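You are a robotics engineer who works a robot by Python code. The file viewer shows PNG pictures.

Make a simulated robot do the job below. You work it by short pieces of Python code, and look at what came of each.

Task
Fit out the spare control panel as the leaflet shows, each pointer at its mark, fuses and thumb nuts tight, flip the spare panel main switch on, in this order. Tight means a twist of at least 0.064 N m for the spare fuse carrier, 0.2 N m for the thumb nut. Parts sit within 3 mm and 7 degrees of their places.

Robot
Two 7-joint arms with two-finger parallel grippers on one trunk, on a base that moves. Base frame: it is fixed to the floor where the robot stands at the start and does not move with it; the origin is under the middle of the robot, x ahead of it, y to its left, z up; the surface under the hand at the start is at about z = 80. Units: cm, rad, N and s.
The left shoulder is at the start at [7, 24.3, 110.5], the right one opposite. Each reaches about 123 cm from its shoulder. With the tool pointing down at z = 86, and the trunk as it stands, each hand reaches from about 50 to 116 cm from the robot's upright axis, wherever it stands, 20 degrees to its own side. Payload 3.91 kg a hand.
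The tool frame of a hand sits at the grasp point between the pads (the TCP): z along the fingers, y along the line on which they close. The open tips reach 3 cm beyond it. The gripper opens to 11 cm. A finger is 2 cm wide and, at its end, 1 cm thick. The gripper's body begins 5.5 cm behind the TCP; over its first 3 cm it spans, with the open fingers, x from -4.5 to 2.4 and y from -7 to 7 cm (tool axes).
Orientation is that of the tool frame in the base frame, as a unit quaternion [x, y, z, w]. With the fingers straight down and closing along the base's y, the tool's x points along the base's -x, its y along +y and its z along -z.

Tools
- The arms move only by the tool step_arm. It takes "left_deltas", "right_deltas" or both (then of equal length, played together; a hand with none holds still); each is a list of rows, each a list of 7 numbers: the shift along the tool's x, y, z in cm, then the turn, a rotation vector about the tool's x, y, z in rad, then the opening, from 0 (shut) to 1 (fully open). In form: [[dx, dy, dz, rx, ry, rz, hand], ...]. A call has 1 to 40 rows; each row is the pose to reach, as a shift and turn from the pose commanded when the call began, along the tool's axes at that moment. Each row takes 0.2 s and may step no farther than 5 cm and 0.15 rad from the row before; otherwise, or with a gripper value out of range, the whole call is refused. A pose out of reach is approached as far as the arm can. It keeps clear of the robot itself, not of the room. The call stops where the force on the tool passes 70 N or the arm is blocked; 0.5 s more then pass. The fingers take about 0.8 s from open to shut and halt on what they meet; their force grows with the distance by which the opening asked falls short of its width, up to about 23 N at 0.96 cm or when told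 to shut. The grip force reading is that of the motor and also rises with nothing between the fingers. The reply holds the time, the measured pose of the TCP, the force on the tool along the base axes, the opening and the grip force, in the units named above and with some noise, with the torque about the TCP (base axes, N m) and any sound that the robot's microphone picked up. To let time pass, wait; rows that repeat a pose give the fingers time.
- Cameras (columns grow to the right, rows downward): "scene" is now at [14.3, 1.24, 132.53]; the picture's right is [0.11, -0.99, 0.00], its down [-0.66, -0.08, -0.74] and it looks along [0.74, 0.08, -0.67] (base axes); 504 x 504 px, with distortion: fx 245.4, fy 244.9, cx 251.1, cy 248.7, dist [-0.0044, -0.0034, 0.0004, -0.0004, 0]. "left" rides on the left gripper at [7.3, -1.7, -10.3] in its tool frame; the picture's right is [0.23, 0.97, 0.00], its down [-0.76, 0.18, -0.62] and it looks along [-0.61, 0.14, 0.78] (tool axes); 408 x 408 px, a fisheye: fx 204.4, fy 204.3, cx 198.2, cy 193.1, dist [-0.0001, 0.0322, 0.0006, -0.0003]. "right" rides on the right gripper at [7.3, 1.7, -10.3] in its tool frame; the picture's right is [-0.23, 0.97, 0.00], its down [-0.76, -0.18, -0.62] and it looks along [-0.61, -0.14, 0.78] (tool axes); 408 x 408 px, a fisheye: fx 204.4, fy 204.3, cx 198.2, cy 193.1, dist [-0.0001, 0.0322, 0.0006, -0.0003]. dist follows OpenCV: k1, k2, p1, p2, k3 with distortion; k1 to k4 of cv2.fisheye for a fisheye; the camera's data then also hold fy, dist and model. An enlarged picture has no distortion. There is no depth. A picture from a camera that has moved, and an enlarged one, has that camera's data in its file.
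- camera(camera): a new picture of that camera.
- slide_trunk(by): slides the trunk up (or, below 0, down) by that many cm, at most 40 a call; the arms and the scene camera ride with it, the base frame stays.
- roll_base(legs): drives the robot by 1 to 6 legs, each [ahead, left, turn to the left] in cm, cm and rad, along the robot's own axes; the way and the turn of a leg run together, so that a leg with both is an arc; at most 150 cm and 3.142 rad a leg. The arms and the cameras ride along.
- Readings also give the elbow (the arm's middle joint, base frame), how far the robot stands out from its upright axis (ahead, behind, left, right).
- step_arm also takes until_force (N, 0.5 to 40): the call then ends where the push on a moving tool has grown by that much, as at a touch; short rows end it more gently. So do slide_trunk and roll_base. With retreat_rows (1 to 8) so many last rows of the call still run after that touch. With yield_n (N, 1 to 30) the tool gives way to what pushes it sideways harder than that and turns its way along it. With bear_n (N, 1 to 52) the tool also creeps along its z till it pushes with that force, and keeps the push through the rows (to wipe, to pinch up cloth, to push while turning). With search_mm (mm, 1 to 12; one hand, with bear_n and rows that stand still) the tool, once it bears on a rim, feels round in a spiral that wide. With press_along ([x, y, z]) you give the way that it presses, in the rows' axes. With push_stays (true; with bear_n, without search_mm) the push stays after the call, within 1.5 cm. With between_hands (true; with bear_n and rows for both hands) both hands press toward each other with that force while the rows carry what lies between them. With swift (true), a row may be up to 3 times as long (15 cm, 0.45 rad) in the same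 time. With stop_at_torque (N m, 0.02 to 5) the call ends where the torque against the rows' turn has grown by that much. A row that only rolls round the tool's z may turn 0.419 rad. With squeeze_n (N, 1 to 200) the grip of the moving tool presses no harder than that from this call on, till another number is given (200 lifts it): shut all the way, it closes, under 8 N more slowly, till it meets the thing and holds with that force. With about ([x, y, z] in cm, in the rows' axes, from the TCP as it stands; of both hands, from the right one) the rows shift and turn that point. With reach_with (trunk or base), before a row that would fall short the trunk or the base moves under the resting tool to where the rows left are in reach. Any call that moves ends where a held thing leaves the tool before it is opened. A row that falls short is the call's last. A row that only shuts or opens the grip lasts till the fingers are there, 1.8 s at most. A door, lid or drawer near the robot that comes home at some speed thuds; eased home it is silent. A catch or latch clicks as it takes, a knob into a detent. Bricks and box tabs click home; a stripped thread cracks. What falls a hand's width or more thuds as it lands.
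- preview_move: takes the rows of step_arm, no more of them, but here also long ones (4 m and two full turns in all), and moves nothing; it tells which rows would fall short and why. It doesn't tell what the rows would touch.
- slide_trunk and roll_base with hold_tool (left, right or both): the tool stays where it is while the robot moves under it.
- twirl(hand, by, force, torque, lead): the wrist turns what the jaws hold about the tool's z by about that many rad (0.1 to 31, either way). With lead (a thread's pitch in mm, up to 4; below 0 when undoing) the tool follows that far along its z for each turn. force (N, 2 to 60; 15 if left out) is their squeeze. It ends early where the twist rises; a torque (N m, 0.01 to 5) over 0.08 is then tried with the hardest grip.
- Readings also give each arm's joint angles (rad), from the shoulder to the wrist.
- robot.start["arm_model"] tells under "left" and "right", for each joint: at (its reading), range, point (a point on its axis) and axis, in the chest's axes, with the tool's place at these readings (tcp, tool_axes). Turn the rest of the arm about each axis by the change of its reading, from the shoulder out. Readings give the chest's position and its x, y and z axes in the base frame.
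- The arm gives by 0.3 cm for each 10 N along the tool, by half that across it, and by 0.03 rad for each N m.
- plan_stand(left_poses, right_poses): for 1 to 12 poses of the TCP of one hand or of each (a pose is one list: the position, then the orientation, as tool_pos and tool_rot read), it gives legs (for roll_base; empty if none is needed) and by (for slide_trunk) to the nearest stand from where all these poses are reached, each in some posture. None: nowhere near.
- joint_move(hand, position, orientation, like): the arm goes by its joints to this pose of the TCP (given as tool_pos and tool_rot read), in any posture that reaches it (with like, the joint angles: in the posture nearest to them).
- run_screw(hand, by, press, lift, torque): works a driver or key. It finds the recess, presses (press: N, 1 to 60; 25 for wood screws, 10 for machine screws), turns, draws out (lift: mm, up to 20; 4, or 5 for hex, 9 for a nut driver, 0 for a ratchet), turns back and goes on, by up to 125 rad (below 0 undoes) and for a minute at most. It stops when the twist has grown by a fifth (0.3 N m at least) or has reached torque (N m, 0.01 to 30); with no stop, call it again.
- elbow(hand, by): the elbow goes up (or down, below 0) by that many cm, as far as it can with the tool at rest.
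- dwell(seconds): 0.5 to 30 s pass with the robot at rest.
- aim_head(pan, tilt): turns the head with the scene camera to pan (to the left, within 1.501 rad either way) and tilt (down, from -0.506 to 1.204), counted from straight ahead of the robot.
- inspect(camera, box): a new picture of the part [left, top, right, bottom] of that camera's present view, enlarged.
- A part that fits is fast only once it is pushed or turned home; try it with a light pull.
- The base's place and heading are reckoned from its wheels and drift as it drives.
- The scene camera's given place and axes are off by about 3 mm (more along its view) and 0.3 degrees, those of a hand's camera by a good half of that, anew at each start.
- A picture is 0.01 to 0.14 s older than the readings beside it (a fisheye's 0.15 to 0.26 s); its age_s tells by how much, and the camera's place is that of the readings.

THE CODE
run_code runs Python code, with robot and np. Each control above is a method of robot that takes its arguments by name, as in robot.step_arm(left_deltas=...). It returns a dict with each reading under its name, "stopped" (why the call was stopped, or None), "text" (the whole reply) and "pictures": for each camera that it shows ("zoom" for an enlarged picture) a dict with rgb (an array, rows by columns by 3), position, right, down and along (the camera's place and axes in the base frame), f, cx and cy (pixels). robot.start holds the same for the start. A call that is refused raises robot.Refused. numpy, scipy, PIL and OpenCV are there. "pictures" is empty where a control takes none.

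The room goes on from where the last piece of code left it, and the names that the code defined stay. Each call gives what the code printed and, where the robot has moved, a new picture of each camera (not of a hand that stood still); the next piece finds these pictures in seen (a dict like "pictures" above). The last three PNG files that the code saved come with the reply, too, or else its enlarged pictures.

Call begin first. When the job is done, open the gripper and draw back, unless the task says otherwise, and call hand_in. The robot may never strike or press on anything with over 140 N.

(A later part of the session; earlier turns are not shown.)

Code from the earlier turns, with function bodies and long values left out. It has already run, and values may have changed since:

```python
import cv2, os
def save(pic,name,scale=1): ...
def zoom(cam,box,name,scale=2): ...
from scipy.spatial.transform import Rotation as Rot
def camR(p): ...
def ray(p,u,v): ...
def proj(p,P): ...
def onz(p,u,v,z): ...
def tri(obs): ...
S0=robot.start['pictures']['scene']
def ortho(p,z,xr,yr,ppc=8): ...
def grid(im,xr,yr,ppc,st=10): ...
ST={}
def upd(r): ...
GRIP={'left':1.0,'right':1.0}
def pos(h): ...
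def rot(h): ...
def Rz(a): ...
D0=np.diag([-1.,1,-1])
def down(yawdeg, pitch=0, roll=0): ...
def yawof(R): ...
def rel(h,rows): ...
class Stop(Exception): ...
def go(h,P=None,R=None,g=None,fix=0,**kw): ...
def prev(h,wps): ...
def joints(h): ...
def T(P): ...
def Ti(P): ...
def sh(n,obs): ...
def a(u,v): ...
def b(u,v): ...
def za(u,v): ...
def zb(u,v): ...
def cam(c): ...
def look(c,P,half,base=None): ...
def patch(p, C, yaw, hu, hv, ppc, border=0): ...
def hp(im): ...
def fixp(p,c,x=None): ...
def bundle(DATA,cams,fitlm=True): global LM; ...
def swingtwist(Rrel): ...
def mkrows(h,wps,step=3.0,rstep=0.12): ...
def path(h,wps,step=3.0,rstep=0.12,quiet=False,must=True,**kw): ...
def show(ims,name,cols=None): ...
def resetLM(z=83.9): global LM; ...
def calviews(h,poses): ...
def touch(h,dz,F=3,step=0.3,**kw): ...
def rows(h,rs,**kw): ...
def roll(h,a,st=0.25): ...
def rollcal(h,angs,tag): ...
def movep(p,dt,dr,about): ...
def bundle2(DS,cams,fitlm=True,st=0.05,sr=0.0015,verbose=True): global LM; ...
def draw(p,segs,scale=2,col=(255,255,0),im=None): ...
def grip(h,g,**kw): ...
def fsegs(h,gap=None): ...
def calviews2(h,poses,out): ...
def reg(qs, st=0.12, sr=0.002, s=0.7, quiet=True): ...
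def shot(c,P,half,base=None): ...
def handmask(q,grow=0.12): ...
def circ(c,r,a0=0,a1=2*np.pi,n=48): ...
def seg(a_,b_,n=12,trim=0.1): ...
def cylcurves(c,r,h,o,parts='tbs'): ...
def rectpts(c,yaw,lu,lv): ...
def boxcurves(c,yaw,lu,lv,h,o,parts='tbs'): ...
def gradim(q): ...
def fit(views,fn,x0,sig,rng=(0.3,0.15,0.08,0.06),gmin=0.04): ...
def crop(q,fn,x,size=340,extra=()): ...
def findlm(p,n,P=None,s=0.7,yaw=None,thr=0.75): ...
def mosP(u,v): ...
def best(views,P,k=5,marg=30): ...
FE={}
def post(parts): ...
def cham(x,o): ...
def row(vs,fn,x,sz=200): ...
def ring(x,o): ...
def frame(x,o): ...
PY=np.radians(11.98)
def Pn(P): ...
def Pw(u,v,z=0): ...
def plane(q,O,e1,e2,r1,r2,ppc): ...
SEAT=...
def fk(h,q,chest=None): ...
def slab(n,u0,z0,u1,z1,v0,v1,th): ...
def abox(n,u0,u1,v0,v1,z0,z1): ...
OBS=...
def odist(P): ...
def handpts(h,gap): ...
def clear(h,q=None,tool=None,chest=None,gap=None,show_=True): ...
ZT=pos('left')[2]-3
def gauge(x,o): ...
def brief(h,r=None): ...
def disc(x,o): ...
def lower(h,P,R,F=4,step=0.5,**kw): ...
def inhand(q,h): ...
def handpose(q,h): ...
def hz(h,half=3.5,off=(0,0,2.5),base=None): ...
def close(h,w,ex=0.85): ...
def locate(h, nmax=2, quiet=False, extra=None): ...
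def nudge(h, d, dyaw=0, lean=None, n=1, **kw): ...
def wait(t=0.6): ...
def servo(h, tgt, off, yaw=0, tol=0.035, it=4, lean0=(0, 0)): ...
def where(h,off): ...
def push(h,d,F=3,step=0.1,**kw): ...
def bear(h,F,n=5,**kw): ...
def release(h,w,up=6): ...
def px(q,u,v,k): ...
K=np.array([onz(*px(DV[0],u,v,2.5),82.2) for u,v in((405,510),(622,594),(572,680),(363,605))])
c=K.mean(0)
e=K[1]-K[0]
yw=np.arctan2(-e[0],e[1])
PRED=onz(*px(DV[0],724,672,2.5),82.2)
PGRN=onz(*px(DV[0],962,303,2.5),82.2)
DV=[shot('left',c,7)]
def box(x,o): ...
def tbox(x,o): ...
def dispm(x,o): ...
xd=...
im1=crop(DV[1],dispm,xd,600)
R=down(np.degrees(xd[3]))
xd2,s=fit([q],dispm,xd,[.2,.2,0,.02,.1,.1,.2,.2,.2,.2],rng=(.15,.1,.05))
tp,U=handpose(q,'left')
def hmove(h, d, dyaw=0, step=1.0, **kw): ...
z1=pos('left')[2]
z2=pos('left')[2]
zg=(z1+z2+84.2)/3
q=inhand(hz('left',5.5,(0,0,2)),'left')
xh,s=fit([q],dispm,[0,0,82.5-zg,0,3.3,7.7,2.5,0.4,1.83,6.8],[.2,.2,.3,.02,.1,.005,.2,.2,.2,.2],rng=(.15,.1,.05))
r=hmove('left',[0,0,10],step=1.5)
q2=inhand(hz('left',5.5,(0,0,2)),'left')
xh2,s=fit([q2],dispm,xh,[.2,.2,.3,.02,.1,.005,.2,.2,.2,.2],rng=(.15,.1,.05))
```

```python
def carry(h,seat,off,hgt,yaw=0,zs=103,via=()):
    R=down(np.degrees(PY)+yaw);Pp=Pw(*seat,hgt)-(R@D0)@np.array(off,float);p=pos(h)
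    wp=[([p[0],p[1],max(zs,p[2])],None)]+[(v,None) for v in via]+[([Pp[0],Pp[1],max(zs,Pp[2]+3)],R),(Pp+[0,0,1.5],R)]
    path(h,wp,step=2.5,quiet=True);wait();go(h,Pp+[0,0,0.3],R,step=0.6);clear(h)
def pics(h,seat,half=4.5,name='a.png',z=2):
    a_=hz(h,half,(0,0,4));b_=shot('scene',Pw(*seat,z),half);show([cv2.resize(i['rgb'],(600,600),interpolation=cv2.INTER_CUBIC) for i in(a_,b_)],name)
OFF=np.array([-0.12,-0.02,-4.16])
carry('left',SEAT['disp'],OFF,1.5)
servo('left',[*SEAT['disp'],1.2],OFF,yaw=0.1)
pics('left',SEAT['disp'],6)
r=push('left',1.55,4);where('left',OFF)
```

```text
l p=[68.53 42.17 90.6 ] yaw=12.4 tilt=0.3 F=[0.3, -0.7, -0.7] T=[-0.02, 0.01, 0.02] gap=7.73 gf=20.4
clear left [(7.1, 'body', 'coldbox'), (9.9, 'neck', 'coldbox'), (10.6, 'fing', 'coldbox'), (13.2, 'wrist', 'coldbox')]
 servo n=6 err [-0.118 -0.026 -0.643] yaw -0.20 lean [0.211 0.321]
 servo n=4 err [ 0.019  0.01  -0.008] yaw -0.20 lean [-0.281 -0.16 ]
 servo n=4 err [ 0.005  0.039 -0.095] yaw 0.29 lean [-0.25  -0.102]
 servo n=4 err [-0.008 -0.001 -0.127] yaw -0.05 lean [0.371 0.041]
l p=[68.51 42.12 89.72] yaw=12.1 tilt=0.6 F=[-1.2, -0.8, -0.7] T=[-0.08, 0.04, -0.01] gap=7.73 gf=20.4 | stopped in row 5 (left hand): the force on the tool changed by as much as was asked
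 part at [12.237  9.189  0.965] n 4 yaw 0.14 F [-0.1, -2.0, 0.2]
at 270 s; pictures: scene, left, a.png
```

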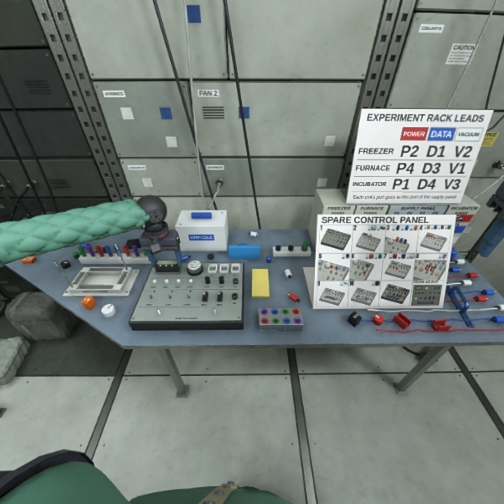

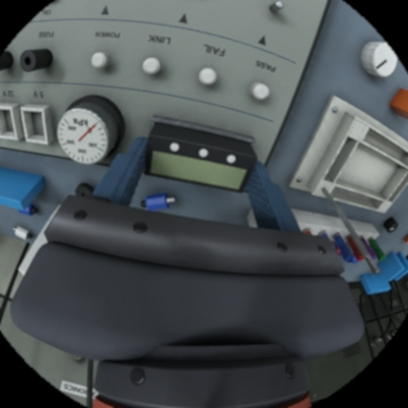

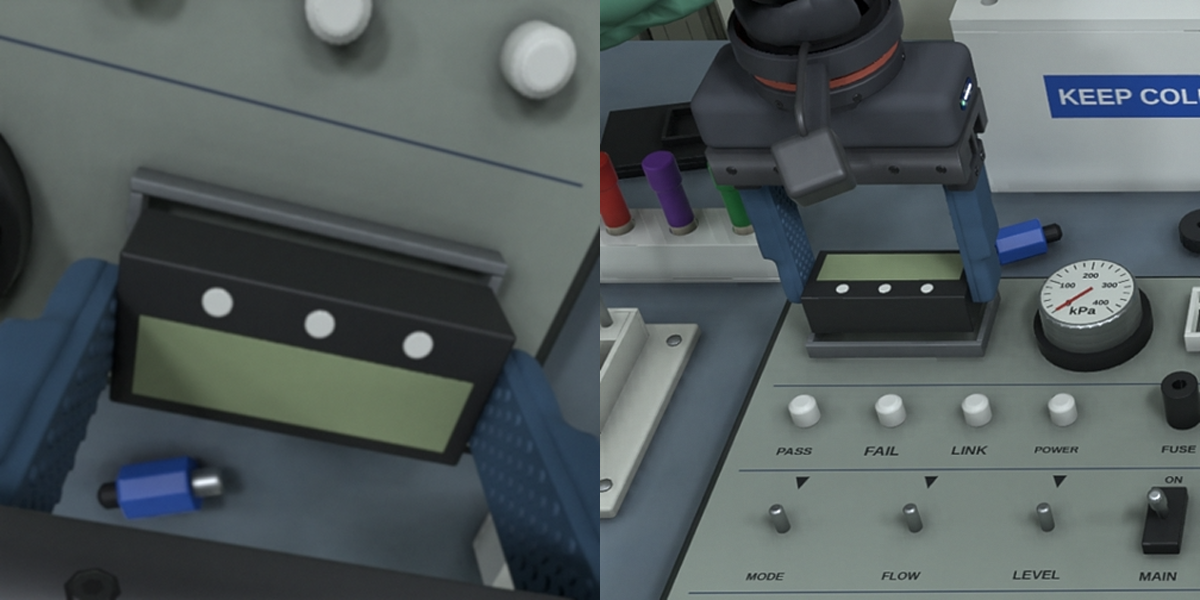

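```python
tp,U,n,o=locate('left',extra=[hz('left',5,(1.5,0,4))])
q=o[-1];x=FE['disp'].copy();x[:2]=Pw(*SEAT['disp'])[:2];x[2]=PY
c=tp+U@OFF
im=draw(q,[np.array(rectpts(Pw(*SEAT['disp'],0.9),PY,3.44,7.84))[[0,1,2,3,0]],np.array(rectpts(Pw(*SEAT['disp'],0.9),PY,4.04,8.44))[[0,1,2,3,0]]],3)
save((255*(im/255.)**0.6).astype(np.uint8),'a.png')
```

```text
locate n=4 panel [12.39   9.221  5.125] yaw 0.14 lean [0.448 0.159] vs reading [-0.101 -0.058 -0.045]
at 270 s; pictures: a.png
```

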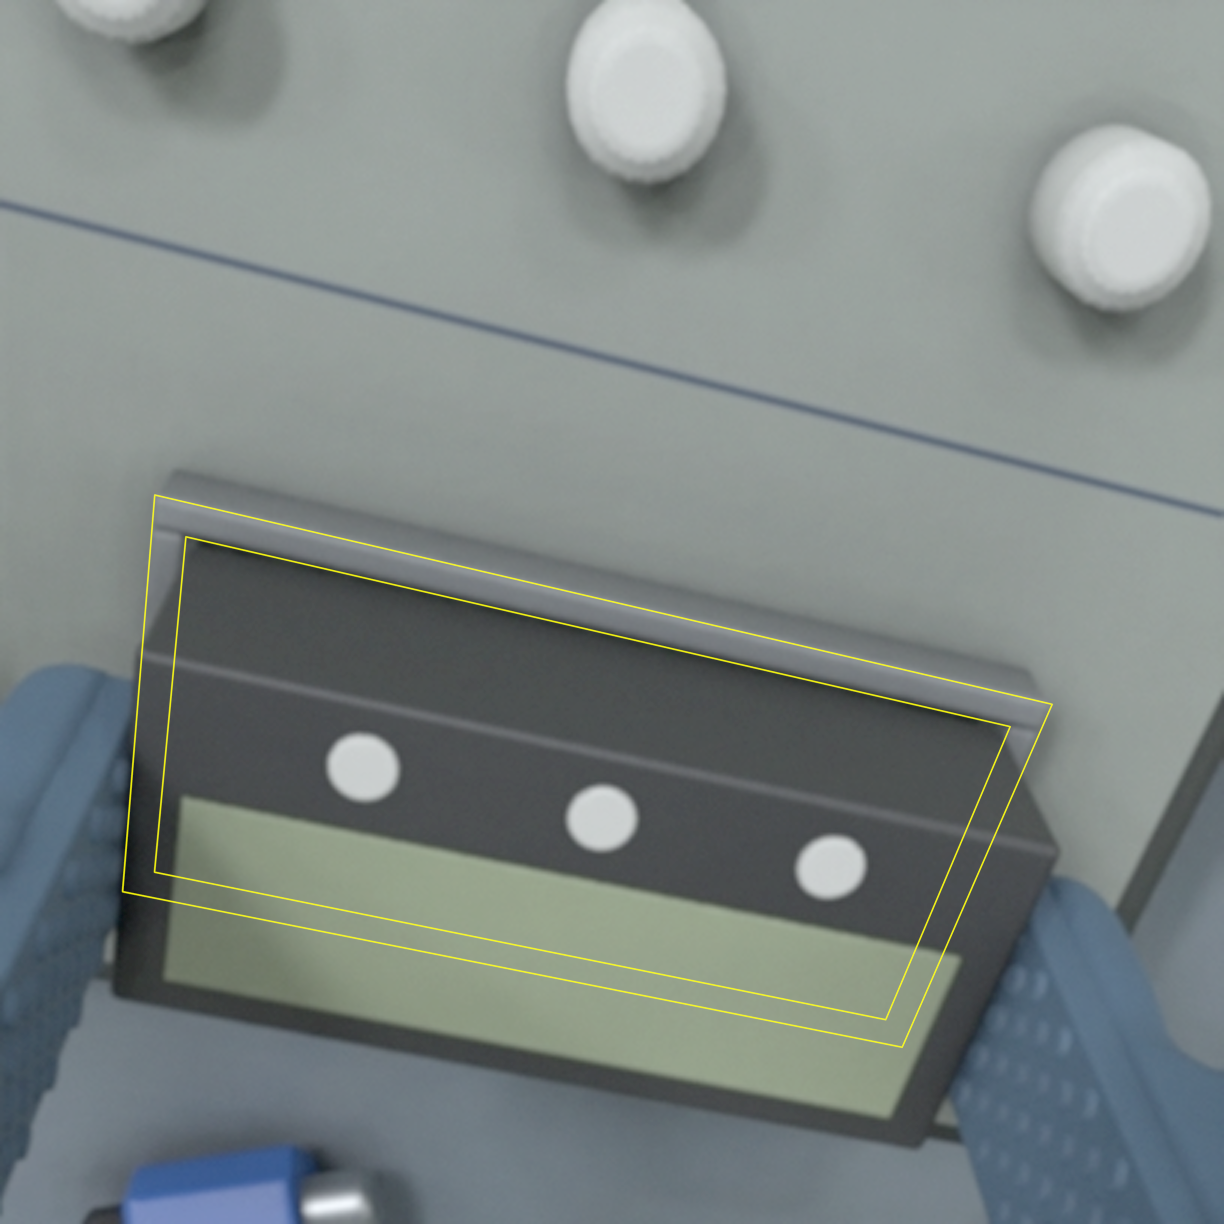

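```python
nudge('left',[0.05,0.005,0.1],lean=None)
R_=rot('left');w=R_.T@(Rz(PY)@np.radians([0.1,-0.4,0]));rows('left',[[0,0,0,*w,GRIP['left']]]);where('left',OFF)
r=push('left',1.3,4);c=where('left',OFF)
save(np.zeros((8,8,3),np.uint8),'a.png')
```

```text
part at [12.391  9.26   0.989] n 5 yaw 0.19 F [0.6, -0.3, 0.2]
l p=[68.64 42.21 89.65] yaw=12.1 tilt=0.2 F=[-1.2, 0.0, 0.2] T=[-0.01, 0.06, 0.03] gap=7.73 gf=20.6 | stopped in row 5 (left hand): the force on the tool changed by as much as was asked
 part at [12.447  9.294  0.924] n 5 yaw 0.16 F [-1.4, 0.6, 0.3]
at 273 s; pictures: scene, a.png
```

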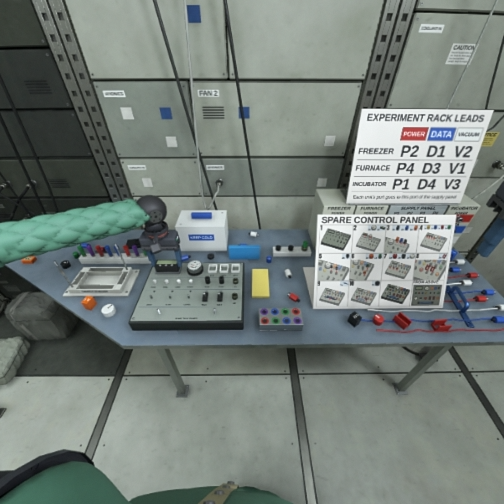

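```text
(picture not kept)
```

```python
def servo(h,tgt,off,yaw=0,tol=0.035,it=4,ytol=0.3):
    for i in range(it):
        wait();tp,U,n,o=locate(h,quiet=True)
        if n<2: print('few labels',n);raise Stop('labels')
        cur=Pn(tp+U@np.array(off,float));e=np.array(tgt,float)-cur;ey=(yaw-np.degrees(np.arctan2(U[1,0],U[0,0])-PY)+180)%360-180
        ln=np.degrees(Rz(-PY)@U[:,2])[:2]
        print(' servo n=%d err'%n,e,'yaw %.2f'%ey,'lean',ln)
        big=np.abs(ln).max()>0.55 and i==0
        if (np.abs(e[:2]).max()<tol and abs(e[2])<0.15 and abs(ey)<ytol and not big) or i==it-1: break
        ey=ey if abs(ey)>ytol*0.6 else 0;dl=-0.7*ln if big else np.zeros(2)
        w=np.array([0,0,np.radians(ey)])+Rz(PY)@np.radians([-dl[1],dl[0],0]);o_=U@np.array(off,float)
        d=e-Rz(-PY)@(Rot.from_rotvec(w).as_matrix()@o_-o_)
        if abs(d[2])<0.08: d[2]=0
        R=rot(h);t=R.T@(Rz(PY)@d);w=R.T@w;n_=max(1,int(np.ceil(np.linalg.norm(t)/1.0)),int(np.ceil(np.linalg.norm(w)/0.1)))
        rows(h,[[*(t*j/n_),*(w*j/n_),GRIP[h]] for j in range(1,n_+1)])
    return cur,o
nudge('left',[0,0,0.25])
servo('left',[12.31,9.195,1.15],OFF,yaw=0.1)
r=push('left',1.4,4);c=where('left',OFF)
if c[2]>0.5:
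    r=bear('left',10,5,search_mm=2);c=where('left',OFF)
save(np.zeros((8,8,3),np.uint8),'a.png')
```

```text
servo n=6 err [-0.064 -0.049 -0.069] yaw -0.08 lean [-0.054  0.025]
 servo n=6 err [-0.059 -0.045 -0.066] yaw -0.07 lean [-0.058  0.044]
 servo n=6 err [0.058 0.04  0.002] yaw -0.08 lean [-0.01   0.147]
 servo n=6 err [0.057 0.038 0.001] yaw -0.07 lean [-0.01   0.137]
l p=[68.24 42.14 89.77] yaw=12.2 tilt=0.1 F=[-2.1, 1.2, 0.5] T=[0.09, 0.06, 0.03] gap=7.73 gf=20.9 | stopped in row 4 (left hand): the force on the tool changed by as much as was asked
 part at [12.339  9.123  0.973] n 5 yaw 0.15 F [-0.4, 0.6, -0.7]
l p=[68.37 42.06 89.14] yaw=12.2 tilt=0.9 F=[0.3, -3.5, 0.6] T=[0.03, 0.01, 0.05] gap=7.73 gf=20.7 | the left tool went since the first touch: [-0.09, 0.04, -0.32] / stopped in row 5 (left hand): it sank and bears again, or is held from two sides; the commanded pose is now the measured one
 part at [12.249  9.186  0.463] n 4 yaw 0.21 F [0.0, -3.1, -0.7]
at 285 s; pictures: scene, left, a.png
```

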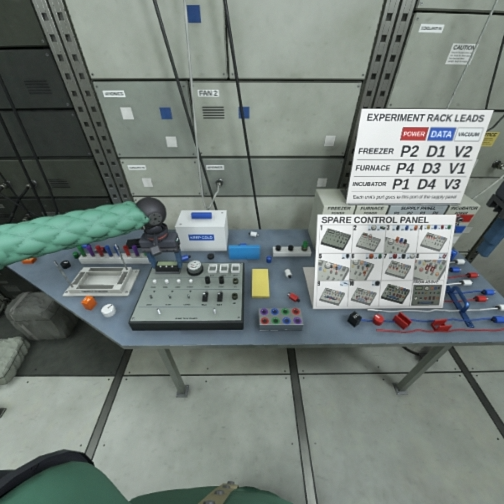

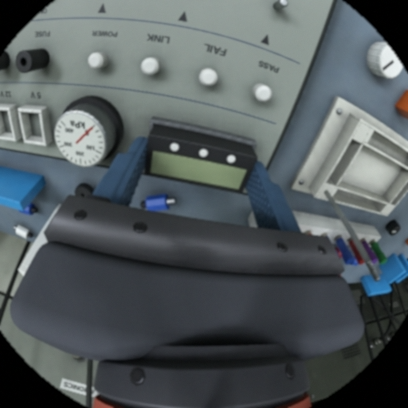

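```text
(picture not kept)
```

```python
r=bear('left',14,10);c=where('left',OFF);locate('left')
pics('left',SEAT['disp'],6)
```

```text
l p=[68.33 41.99 88.73] yaw=12.2 tilt=0.5 F=[-2.8, 0.5, 11.8] T=[0.09, 0.09, -0.03] gap=7.73 gf=20.5 | heard: snap
 part at [12.252  9.179  0.041] n 4 yaw 0.24 F [-2.6, -0.7, 11.5]
locate n=4 panel [12.347  9.221  4.202] yaw 0.24 lean [-0.341  0.296] vs reading [0.037 0.063 0.022]
at 288 s; pictures: scene, left, a.png
```

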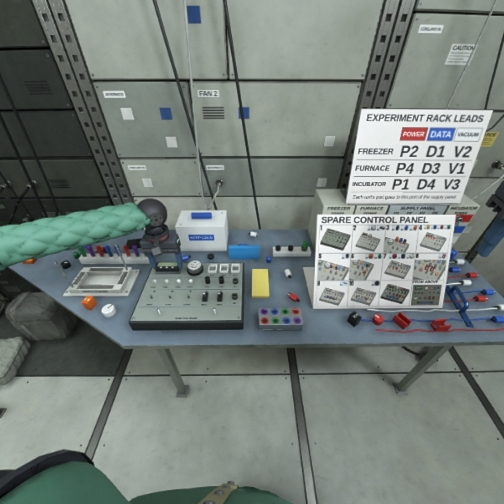

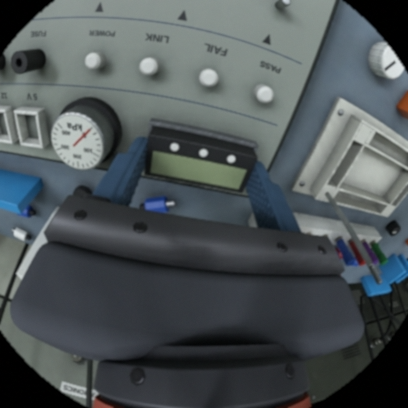

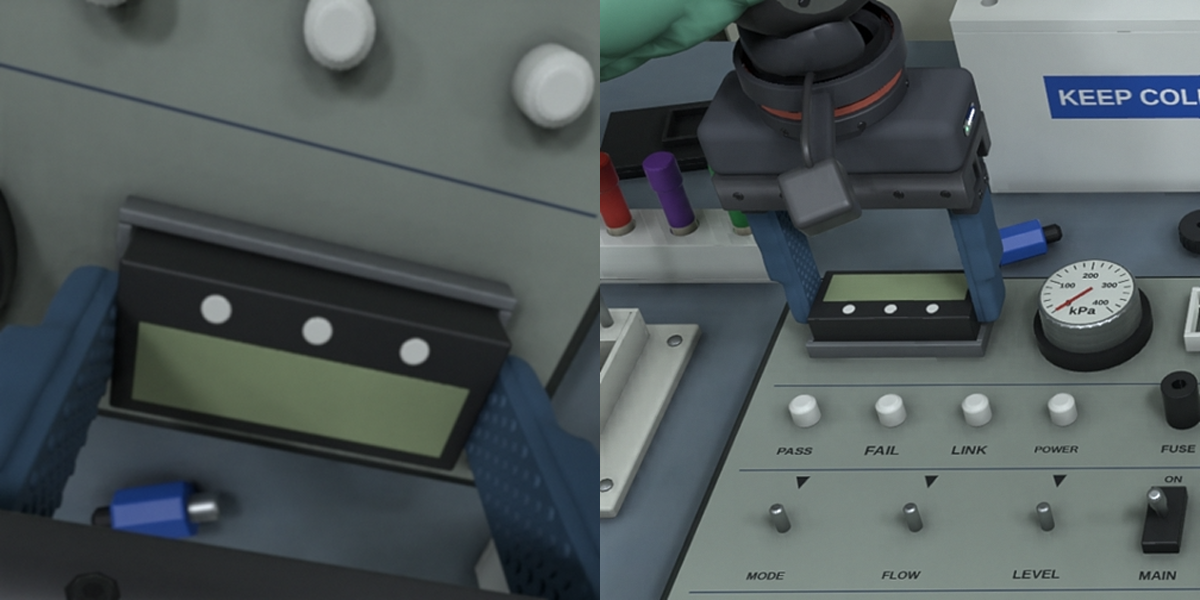

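```python
def tug(h,F=5):
    f=wait(0.5)[h+'_contact_force'][2];z0=pos(h)[2]
    if f>2: rows(h,[[0,0,-f*0.028*i/3,0,0,0,GRIP[h]] for i in(1,2,3)]);wait(0.5)
    r=rows(h,[[0,0,-0.05*i,0,0,0,GRIP[h]] for i in range(1,13)],until_force=F);wait(0.5)
    print(' tug:', 'held' if r['stopped'] and 'force on the tool changed' in r['stopped'] else 'NOT HELD '+str(r['stopped']),'rose %.2f'%(pos(h)[2]-z0),ST[h+'_contact_force'])
tug('left');release('left',8.6,7)
R=down(12);path('left',[(pos('left')+[0,0,6],R,0.5),([52,60,102],R)],quiet=True);clear('left');joints('left');wait()
V=[shot('left',[52,60,82],9)];save(V[0],'a.png',2.5)
```

```text
tug: held rose 0.01 [0.6, -2.5, -0.1]
l p=[68.27 42.23 95.85] yaw=12.1 tilt=0.6 F=[-0.2, 0.3, -0.8] T=[0.03, 0.01, -0.02] gap=8.64 gf=0.1
clear left [(25.8, 'body', 'coldbox'), (27.5, 'fing', 'coldbox'), (30.9, 'neck', 'coldbox'), (34.9, 'wrist', 'coldbox')]
left [1.136, 1.684, -1.229, 2.138, 1.559, -1.461, 0.674] elbow [5.0, 78.51, 126.05] chest [0.51, 0.17, 124.03] base [0.2, 0.34, 0.004]
at 298 s; pictures: scene, left, a.png
```

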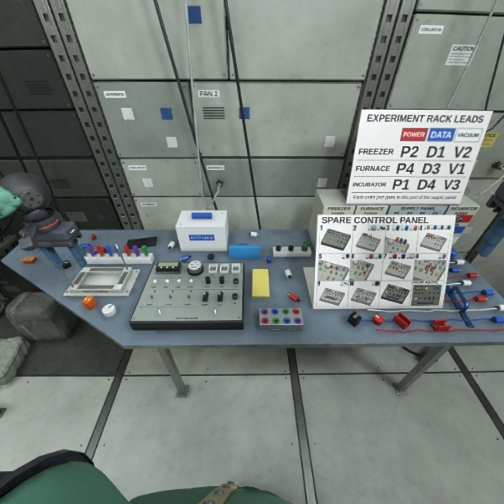

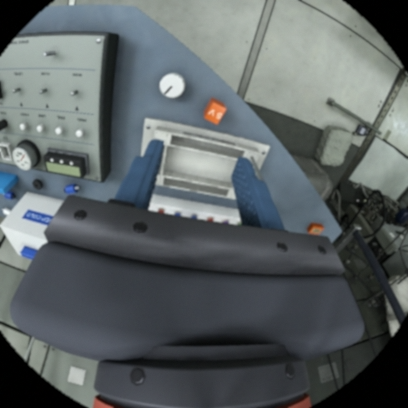

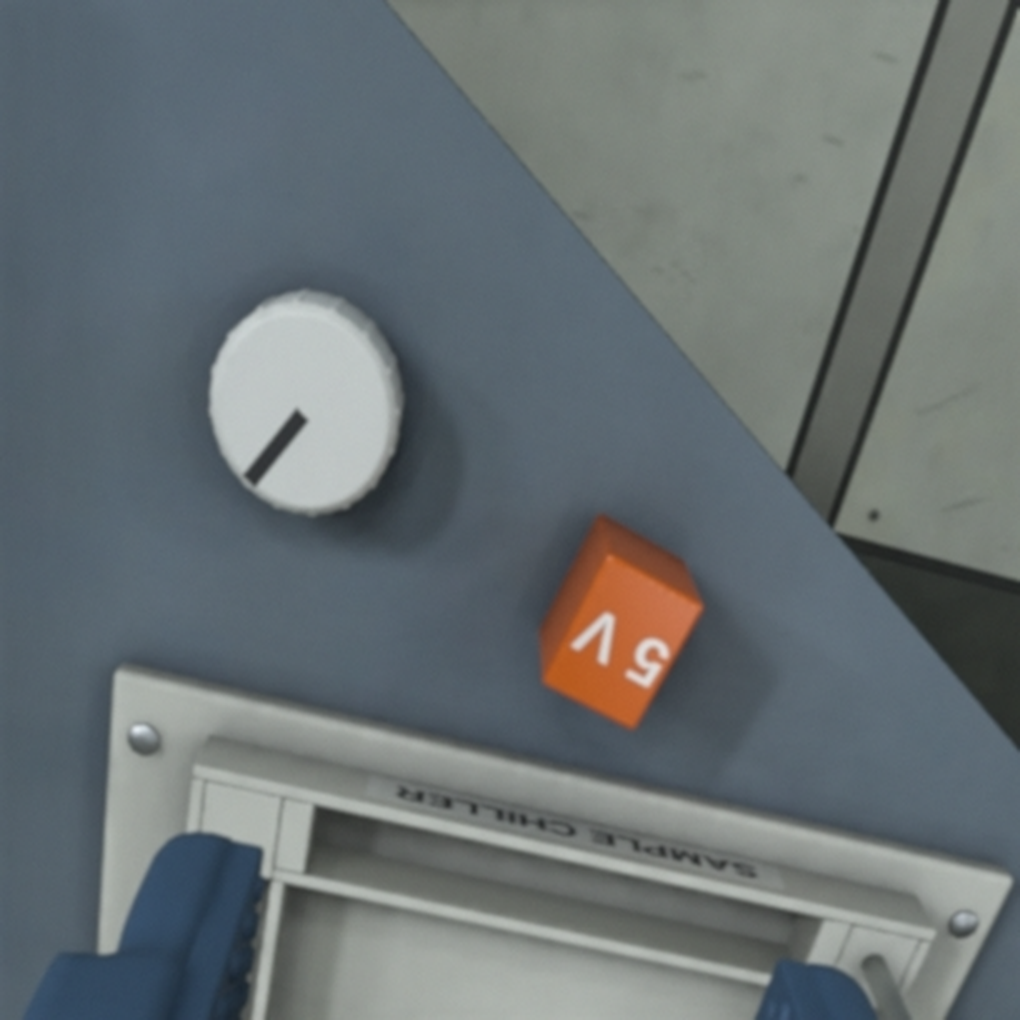

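```python
Zc=zoom('left',[130,110,300,280],'z.png',1)
def s0(u,v): return (fixp(S0,'scene'),u/1008*130-0.5+0.5,185+v/1008*130)
rod1=onz(*px(V[0],868,962,2.5),82.3);print('rod1 base',rod1,onz(*s0(175,603),82.3))
rod2=onz(*s0(690,437),82.3);print('rod2',rod2)
o,d=ray(*s0(551,195));t=np.dot(rod2[:2]-o[:2],d[:2])/np.dot(d[:2],d[:2]);print('rod top',o+t*d)
for n,P in(('rod1',rod1),('rod2',rod2)):
    c=T(P);OBS.append(abox(n,c[0]-.5,c[0]+.5,c[1]-.5,c[1]+.5,80,(o+t*d)[2]+.5))
K=np.array([onz(*px(V[0],u,v,2.5),83.2) for u,v in((612,556),(704,606),(635,729),(543,679))]);c=K.mean(0);e=K[1]-K[0];yw=np.arctan2(-e[0],e[1]);print(c,np.degrees(yw),np.linalg.norm(K[1]-K[0]),np.linalg.norm(K[2]-K[1]))
V+=[shot('scene',c,4)]
xr5,s=fit(V,tbox,[c[0],c[1],yw,2.75,2.15,3.2],[.4,.4,.05,.1,.1,.3]);print(xr5,np.degrees(xr5[2]),s)
for dy in(0,90,-90): clear('left',tool=(np.array([xr5[0],xr5[1],84.6]),down(np.degrees(xr5[2])+dy)),gap=4)
show([crop(q,tbox,xr5,500) for q in V],'a.png')
```

```text
rod1 base [55.966 71.492 82.3  ] [56.539 72.258 82.3  ]
rod2 [67.753 58.81  82.3  ]
rod top [67.734 58.827 94.038]
[51.704 62.318 83.2  ] -1.0390517469366372 2.116389599276711 2.7684576189665533
[51.653 62.219 -0.03   2.743  2.154  3.555] -1.7039369904945787 n=190/192 med=0.015
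clear left [(1.9, 'body', 'rod1'), (5.4, 'neck', 'rod1'), (5.7, 'fing', 'rod1'), (8.4, 'wrist', 'rod1')]
clear left [(4.3, 'body', 'rod1'), (5.4, 'neck', 'rod1'), (7.8, 'fing', 'rod1'), (8.4, 'wrist', 'rod1')]
clear left [(3.6, 'cam', 'rod1'), (5.4, 'neck', 'rod1'), (6.4, 'body', 'rod1'), (7.8, 'fing', 'rod1')]
at 298 s; pictures: z.png, a.png
```

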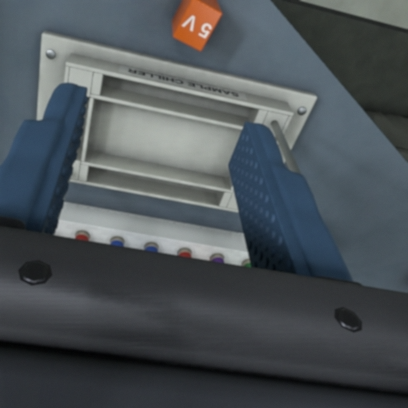

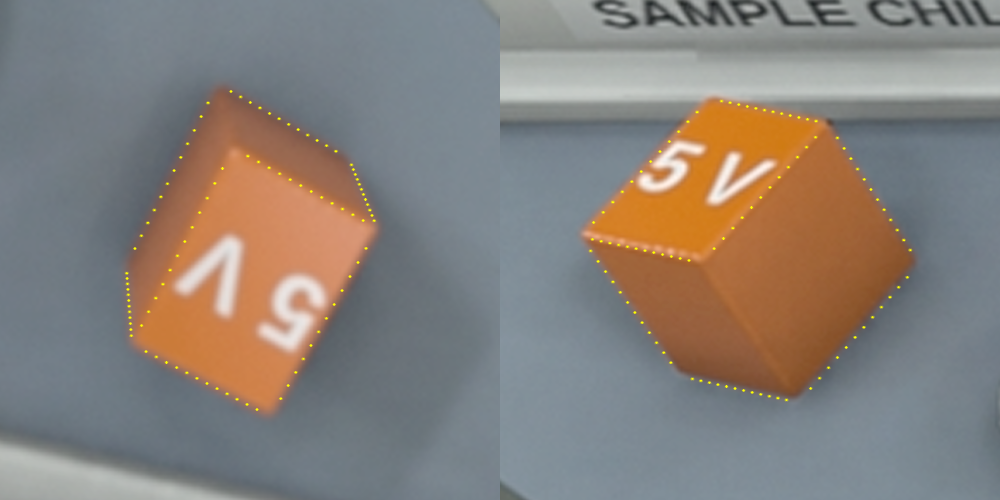

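```python
def boxm(x,o): return boxcurves(np.array(x[:3]),x[3],x[4],x[5],x[6],o,'tbs')
def cylm(x,o): return cylcurves(np.array(x[:3]),x[3],x[4],o,'tbs')
def hover(h,fn,x,sig,zg,yaw,opn,half=3.2,dz=3.2,step=1.5,yi=None,dyaw=0,rng=(.3,.15,.08,.05)):
    # x: model in the base frame; goes to dz above the grasp height and centres on the part
    R=down(yaw);path(h,[([x[0],x[1],max(pos(h)[2],zg+dz)],R,opn/11),([x[0],x[1],zg+dz],R)],step=step,quiet=True);wait();clear(h)
    q=shot(h,np.array(x[:3])-[0,0,1],half);x2,s=fit([q],fn,x,sig,rng=rng);tp,U=handpose(q,h);e=U.T@(np.array([x2[0],x2[1],tp[2]])-tp)
    ey=0 if yi is None else (np.degrees(x2[yi]-np.arctan2(U[1,0],U[0,0]))+dyaw+180)%360-180
    print('hover fit',x2,s,'err',e[:2],'yaw %.2f'%ey,'z',(tp[2]+pos(h)[2])/2)
    return x2,e,ey,(tp[2]+pos(h)[2])/2,crop(q,fn,x2,450)
def grasp(h,e,ey,z0,zg,w,ex=0.85,F=4):
    hmove(h,[e[0],e[1],0],ey);wait(0.5)
    r=hmove(h,[0,0,zg-z0],step=0.4,until_force=F)
    if r['stopped']: brief(h,r);raise Stop('touched on the way down')
    wait(0.5);z1=pos(h)[2];close(h,w,ex);wait(0.5);return (zg+z1+pos(h)[2])/3
def held(h,fn,x,sig,half=3.0,off=(0,0,2.5),rng=(.2,.1,.05)):
    q=inhand(hz(h,half,off),h);x2,s=fit([q],fn,x,sig,rng=rng);print('held',x2,s);return x2,crop(q,fn,x2,450),q
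x0=[xr5[0],xr5[1],ZT+3.5,xr5[2],2.75,2.15,3.5]
x2,e,ey,z0,i1=hover('left',boxm,x0,[.3,.3,0,.05,.03,.03,.1],84.7,np.degrees(xr5[2]),3.6,yi=3)
zg=grasp('left',e,ey,z0,84.7,2.15);clear('left')
xh,i2,q=held('left',boxm,[0,0,ZT+3.5-zg,0,2.75,2.15,3.5],[.3,.3,.1,.03,.03,.03,.1]);print(ZT-zg)
r=hmove('left',[0,0,13],step=1.5);brief('left',r);wait()
xh,i3,q=held('left',boxm,xh,[.3,.3,.02,.03,.03,.03,.02])
show([i1,i2,i3],'a.png')
```

```text
clear left [(1.9, 'body', 'rod1'), (5.7, 'fing', 'rod1'), (6.8, 'neck', 'rod1'), (10.8, 'wrist', 'rod1')]
hover fit [51.708 62.207 83.52  -0.041  2.661  2.193  3.856] n=84/84 med=0.007 err [ 0.104 -0.125] yaw -0.42 z 87.92102614779017
l p=[51.93 62.26 84.66] yaw=-2.5 tilt=0.2 F=[0.0, 0.1, 0.1] T=[0.02, -0.05, 0.01] gap=2.11 gf=18.7
clear left [(1.8, 'body', 'rod1'), (5.4, 'neck', 'rod1'), (6.3, 'fing', 'rod1'), (8.3, 'wrist', 'rod1')]
held [-0.06   0.044 -1.159  0.016  2.672  2.207  3.527] n=38/84 med=0.004
-4.663333333333327
l p=[51.69 62.23 97.59] yaw=-2.5 tilt=0.1 F=[-0.2, 1.4, -0.4] T=[-0.01, -0.01, 0.01] gap=2.11 gf=18.3
held [-0.058 -0.006 -1.157  0.005  2.673  2.259  3.758] n=48/84 med=0.002
at 310 s; pictures: scene, left, a.png
```

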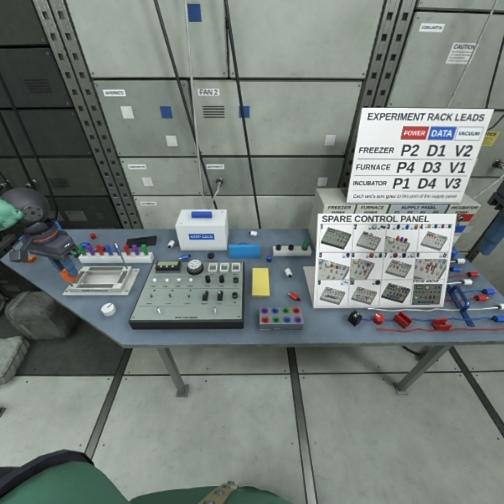

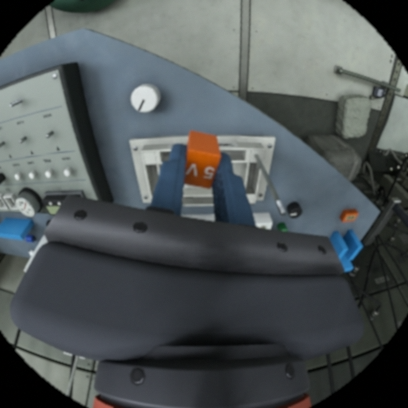

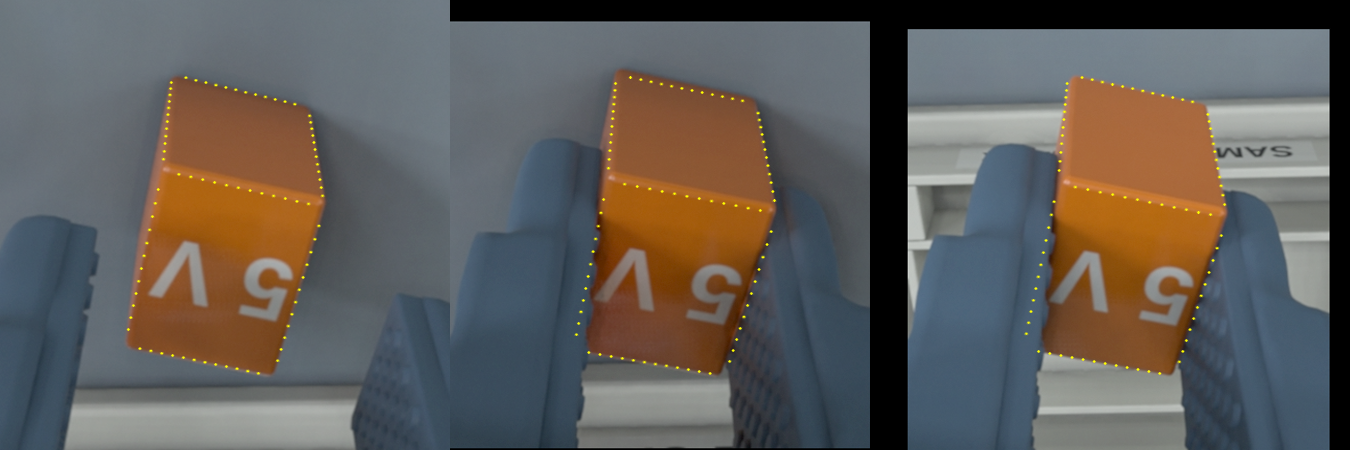

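```python
def approach(h,seat,off,rim,yaw=0,levels=(0.75,0.45,0.2),ytol=0.25):
    off=np.array(off,float)
    for i in range(len(levels)+1):
        wait();tp,U,n,o=locate(h,quiet=True)
        if n<2: print('few labels',n);raise Stop('labels')
        cur=Pn(tp+U@off);e=np.array([*seat,rim+levels[min(i,len(levels)-1)]])-cur;ey=(yaw-np.degrees(np.arctan2(U[1,0],U[0,0])-PY)+180)%360-180
        ln=np.degrees(Rz(-PY)@U[:,2])[:2];print(' n=%d err'%n,e[:2],'above rim %.2f'%(cur[2]-rim),'yaw %.2f'%ey,'lean',ln)
        if i==len(levels): return e,cur
        ey=ey if abs(ey)>ytol else 0;dl=-0.7*ln if (i==0 and np.abs(ln).max()>0.45) else np.zeros(2)
        w=np.array([0,0,np.radians(ey)])+Rz(PY)@np.radians([-dl[1],dl[0],0]);o_=U@off
        d=e-Rz(-PY)@(Rot.from_rotvec(w).as_matrix()@o_-o_)
        if i>0: d[:2]*=0.8
        R=rot(h);t=R.T@(Rz(PY)@d);w=R.T@w;n_=max(2,int(np.ceil(np.linalg.norm(t)/0.6)),int(np.ceil(np.linalg.norm(w)/0.1)))
        rows(h,[[*(t*j/n_),*(w*j/n_),GRIP[h]] for j in range(1,n_+1)])
def plunge(h,e,d,F=4,step=0.1):
    t=rot(h).T@(Rz(PY)@np.array([e[0],e[1],0]))*0.7;n=int(np.ceil(d/step))
    r=rows(h,[[t[0],t[1],d*i/n,0,0,0,GRIP[h]] for i in range(1,n+1)],until_force=F);brief(h,r);return r
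def seatit(h,seat,off,rim,floor=0,yaw=0,F=14,search=2):
    e,cur=approach(h,seat,off,rim,yaw);plunge(h,e,cur[2]-floor+0.3);c=where(h,off)
    if c[2]>floor+0.6*(rim-floor):
        bear(h,9,5,search_mm=search);c=where(h,off)
        if c[2]>rim-0.2: raise Stop('still on the rim')
    r=bear(h,F,10);c=where(h,off);return r,c
OFF=np.array([-0.125,0.0,-4.66])
carry('left',SEAT['s5'],OFF,2.0,zs=101)
r,c=seatit('left',SEAT['s5'],OFF,1.1)
pics('left',SEAT['s5'],4.5)
```

```text
l p=[71.57 27.08 91.51] yaw=11.8 tilt=0.2 F=[0.3, -0.1, 0.5] T=[-0.02, -0.01, -0.01] gap=2.11 gf=18.6
clear left [(7.3, 'body', 'coldbox'), (10.5, 'neck', 'coldbox'), (10.7, 'fing', 'coldbox'), (14.0, 'wrist', 'coldbox')]
 n=9 err [ 0.03  -0.064] above rim 1.22 yaw 0.14 lean [-0.036 -0.144]
 n=9 err [-0.083  0.039] above rim 0.82 yaw 0.15 lean [-0.049 -0.161]
 n=9 err [-0.022  0.08 ] above rim 0.43 yaw 0.15 lean [-0.065 -0.158]
 n=9 err [-0.025  0.041] above rim 0.14 yaw 0.15 lean [-0.073 -0.167]
l p=[71.66 27.02 90.12] yaw=11.8 tilt=0.2 F=[1.2, -1.0, -0.6] T=[-0.05, -0.02, -0.06] gap=2.11 gf=17.9 | stopped in row 8 (left hand): the force on the tool changed by as much as was asked
 part at [12.315 -6.191  0.861] n 9 yaw -0.11 F [2.2, 0.1, -0.7]
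l p=[71.85 27.08 89.25] yaw=11.8 tilt=1.4 F=[-5.2, -5.2, 7.1] T=[-0.19, 0.19, 0.12] gap=2.11 gf=17.9 | the left tool went since the first touch: [0.22, 0.07, -0.46]
 part at [12.383 -6.19   0.167] n 8 yaw -0.09 F [-4.8, -4.6, 7.2]
l p=[71.83 27.11 89.12] yaw=11.7 tilt=1.5 F=[-7.2, -4.4, 12.4] T=[-0.1, 0.22, -0.05] gap=2.11 gf=18.4 | heard: snap
 part at [12.375 -6.192 -0.046] n 8 yaw -0.23 F [-6.3, -3.8, 13.9]
at 344 s; pictures: scene, left, a.png
```

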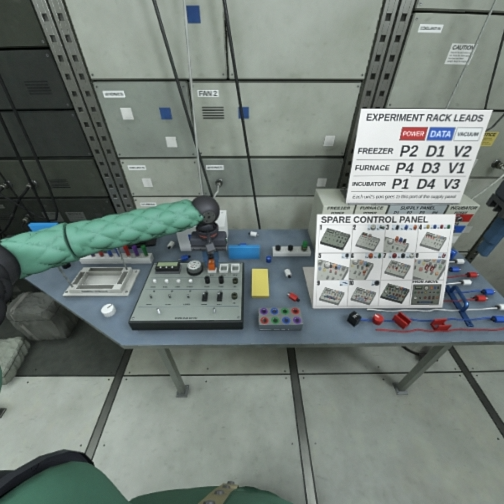

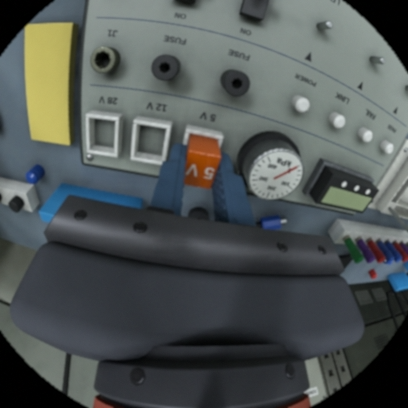

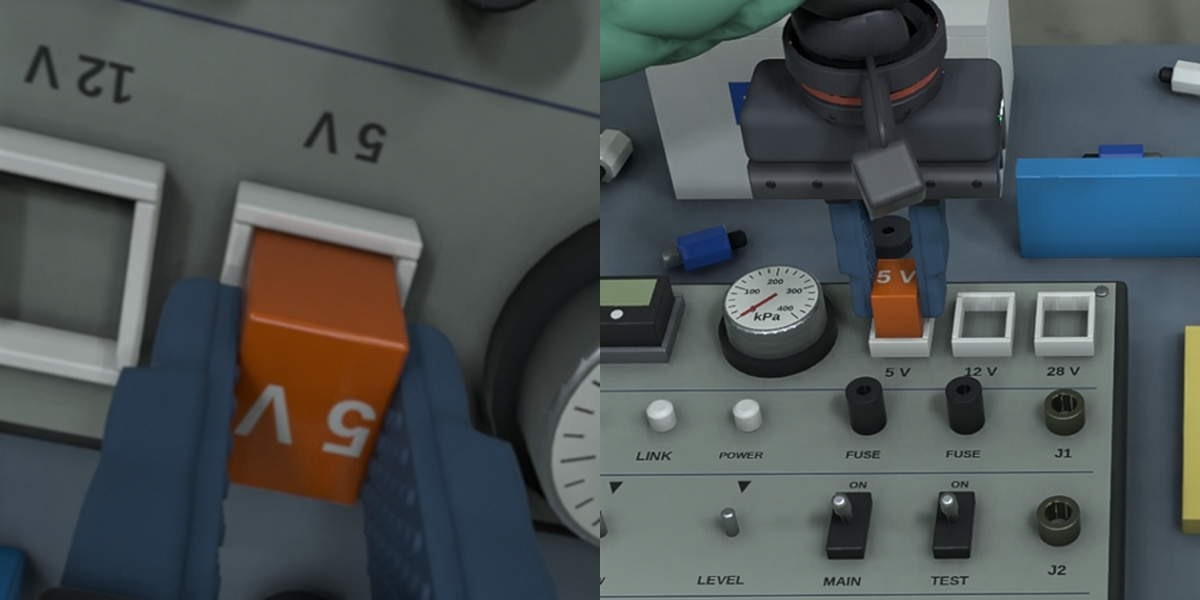

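```python
tug('left');release('left',2.9,7);wait()
q=shot('left',Pw(*SEAT['s5'],2),4);o,_,n=reg([q]);q=o[0]
x,s=fit([q],boxm,[*Pw(*SEAT['s5'],3.5),PY,2.75,2.17,2.4],[.1,.1,.1,.02,.02,.02,0]);print(Pn(x[:3]),np.degrees(x[3]-PY),x[4:],s,n)
save(crop(q,boxm,x,500),'a.png')
go('left',pos('left')+[0,0,10],down(12),0.4,quiet=True)
def seatit(h,seat,off,rim,floor=0,yaw=0,F=14,search=2):
    e,cur=approach(h,seat,off,rim,yaw);plunge(h,e,cur[2]-floor+0.3)
    r=bear(h,F*0.7,8);c=where(h,off)
    if c[2]>rim-0.25:
        bear(h,9,5,search_mm=search);c=where(h,off)
        if c[2]>rim-0.2: raise Stop('still on the rim')
    r=bear(h,F,10);c=where(h,off);return r,c
# look round the robot for the drive
upd(robot.aim_head(pan=-1.2,tilt=0.9));S3=cam('scene');save(S3,'b.png',2)
upd(robot.aim_head(pan=0,tilt=1.2));S4=cam('scene');save(S4,'c.png',2)
print(ST['stands out'])
```

```text
tug: held rose 0.00 [-5.0, -4.8, -0.9]
l p=[72.16 27.33 96.23] yaw=11.6 tilt=1.2 F=[-0.6, -0.5, -0.1] T=[-0.02, 0.0, -0.02] gap=2.88 gf=0.1
[11.962 -6.337  4.64 ] -0.16923740609083673 [2.762 2.151 2.4  ] n=69/84 med=0.007 1
[78.0, 27.0, 75.1, 83.4]
at 357 s; pictures: scene, left, a.png, b.png, c.png
```

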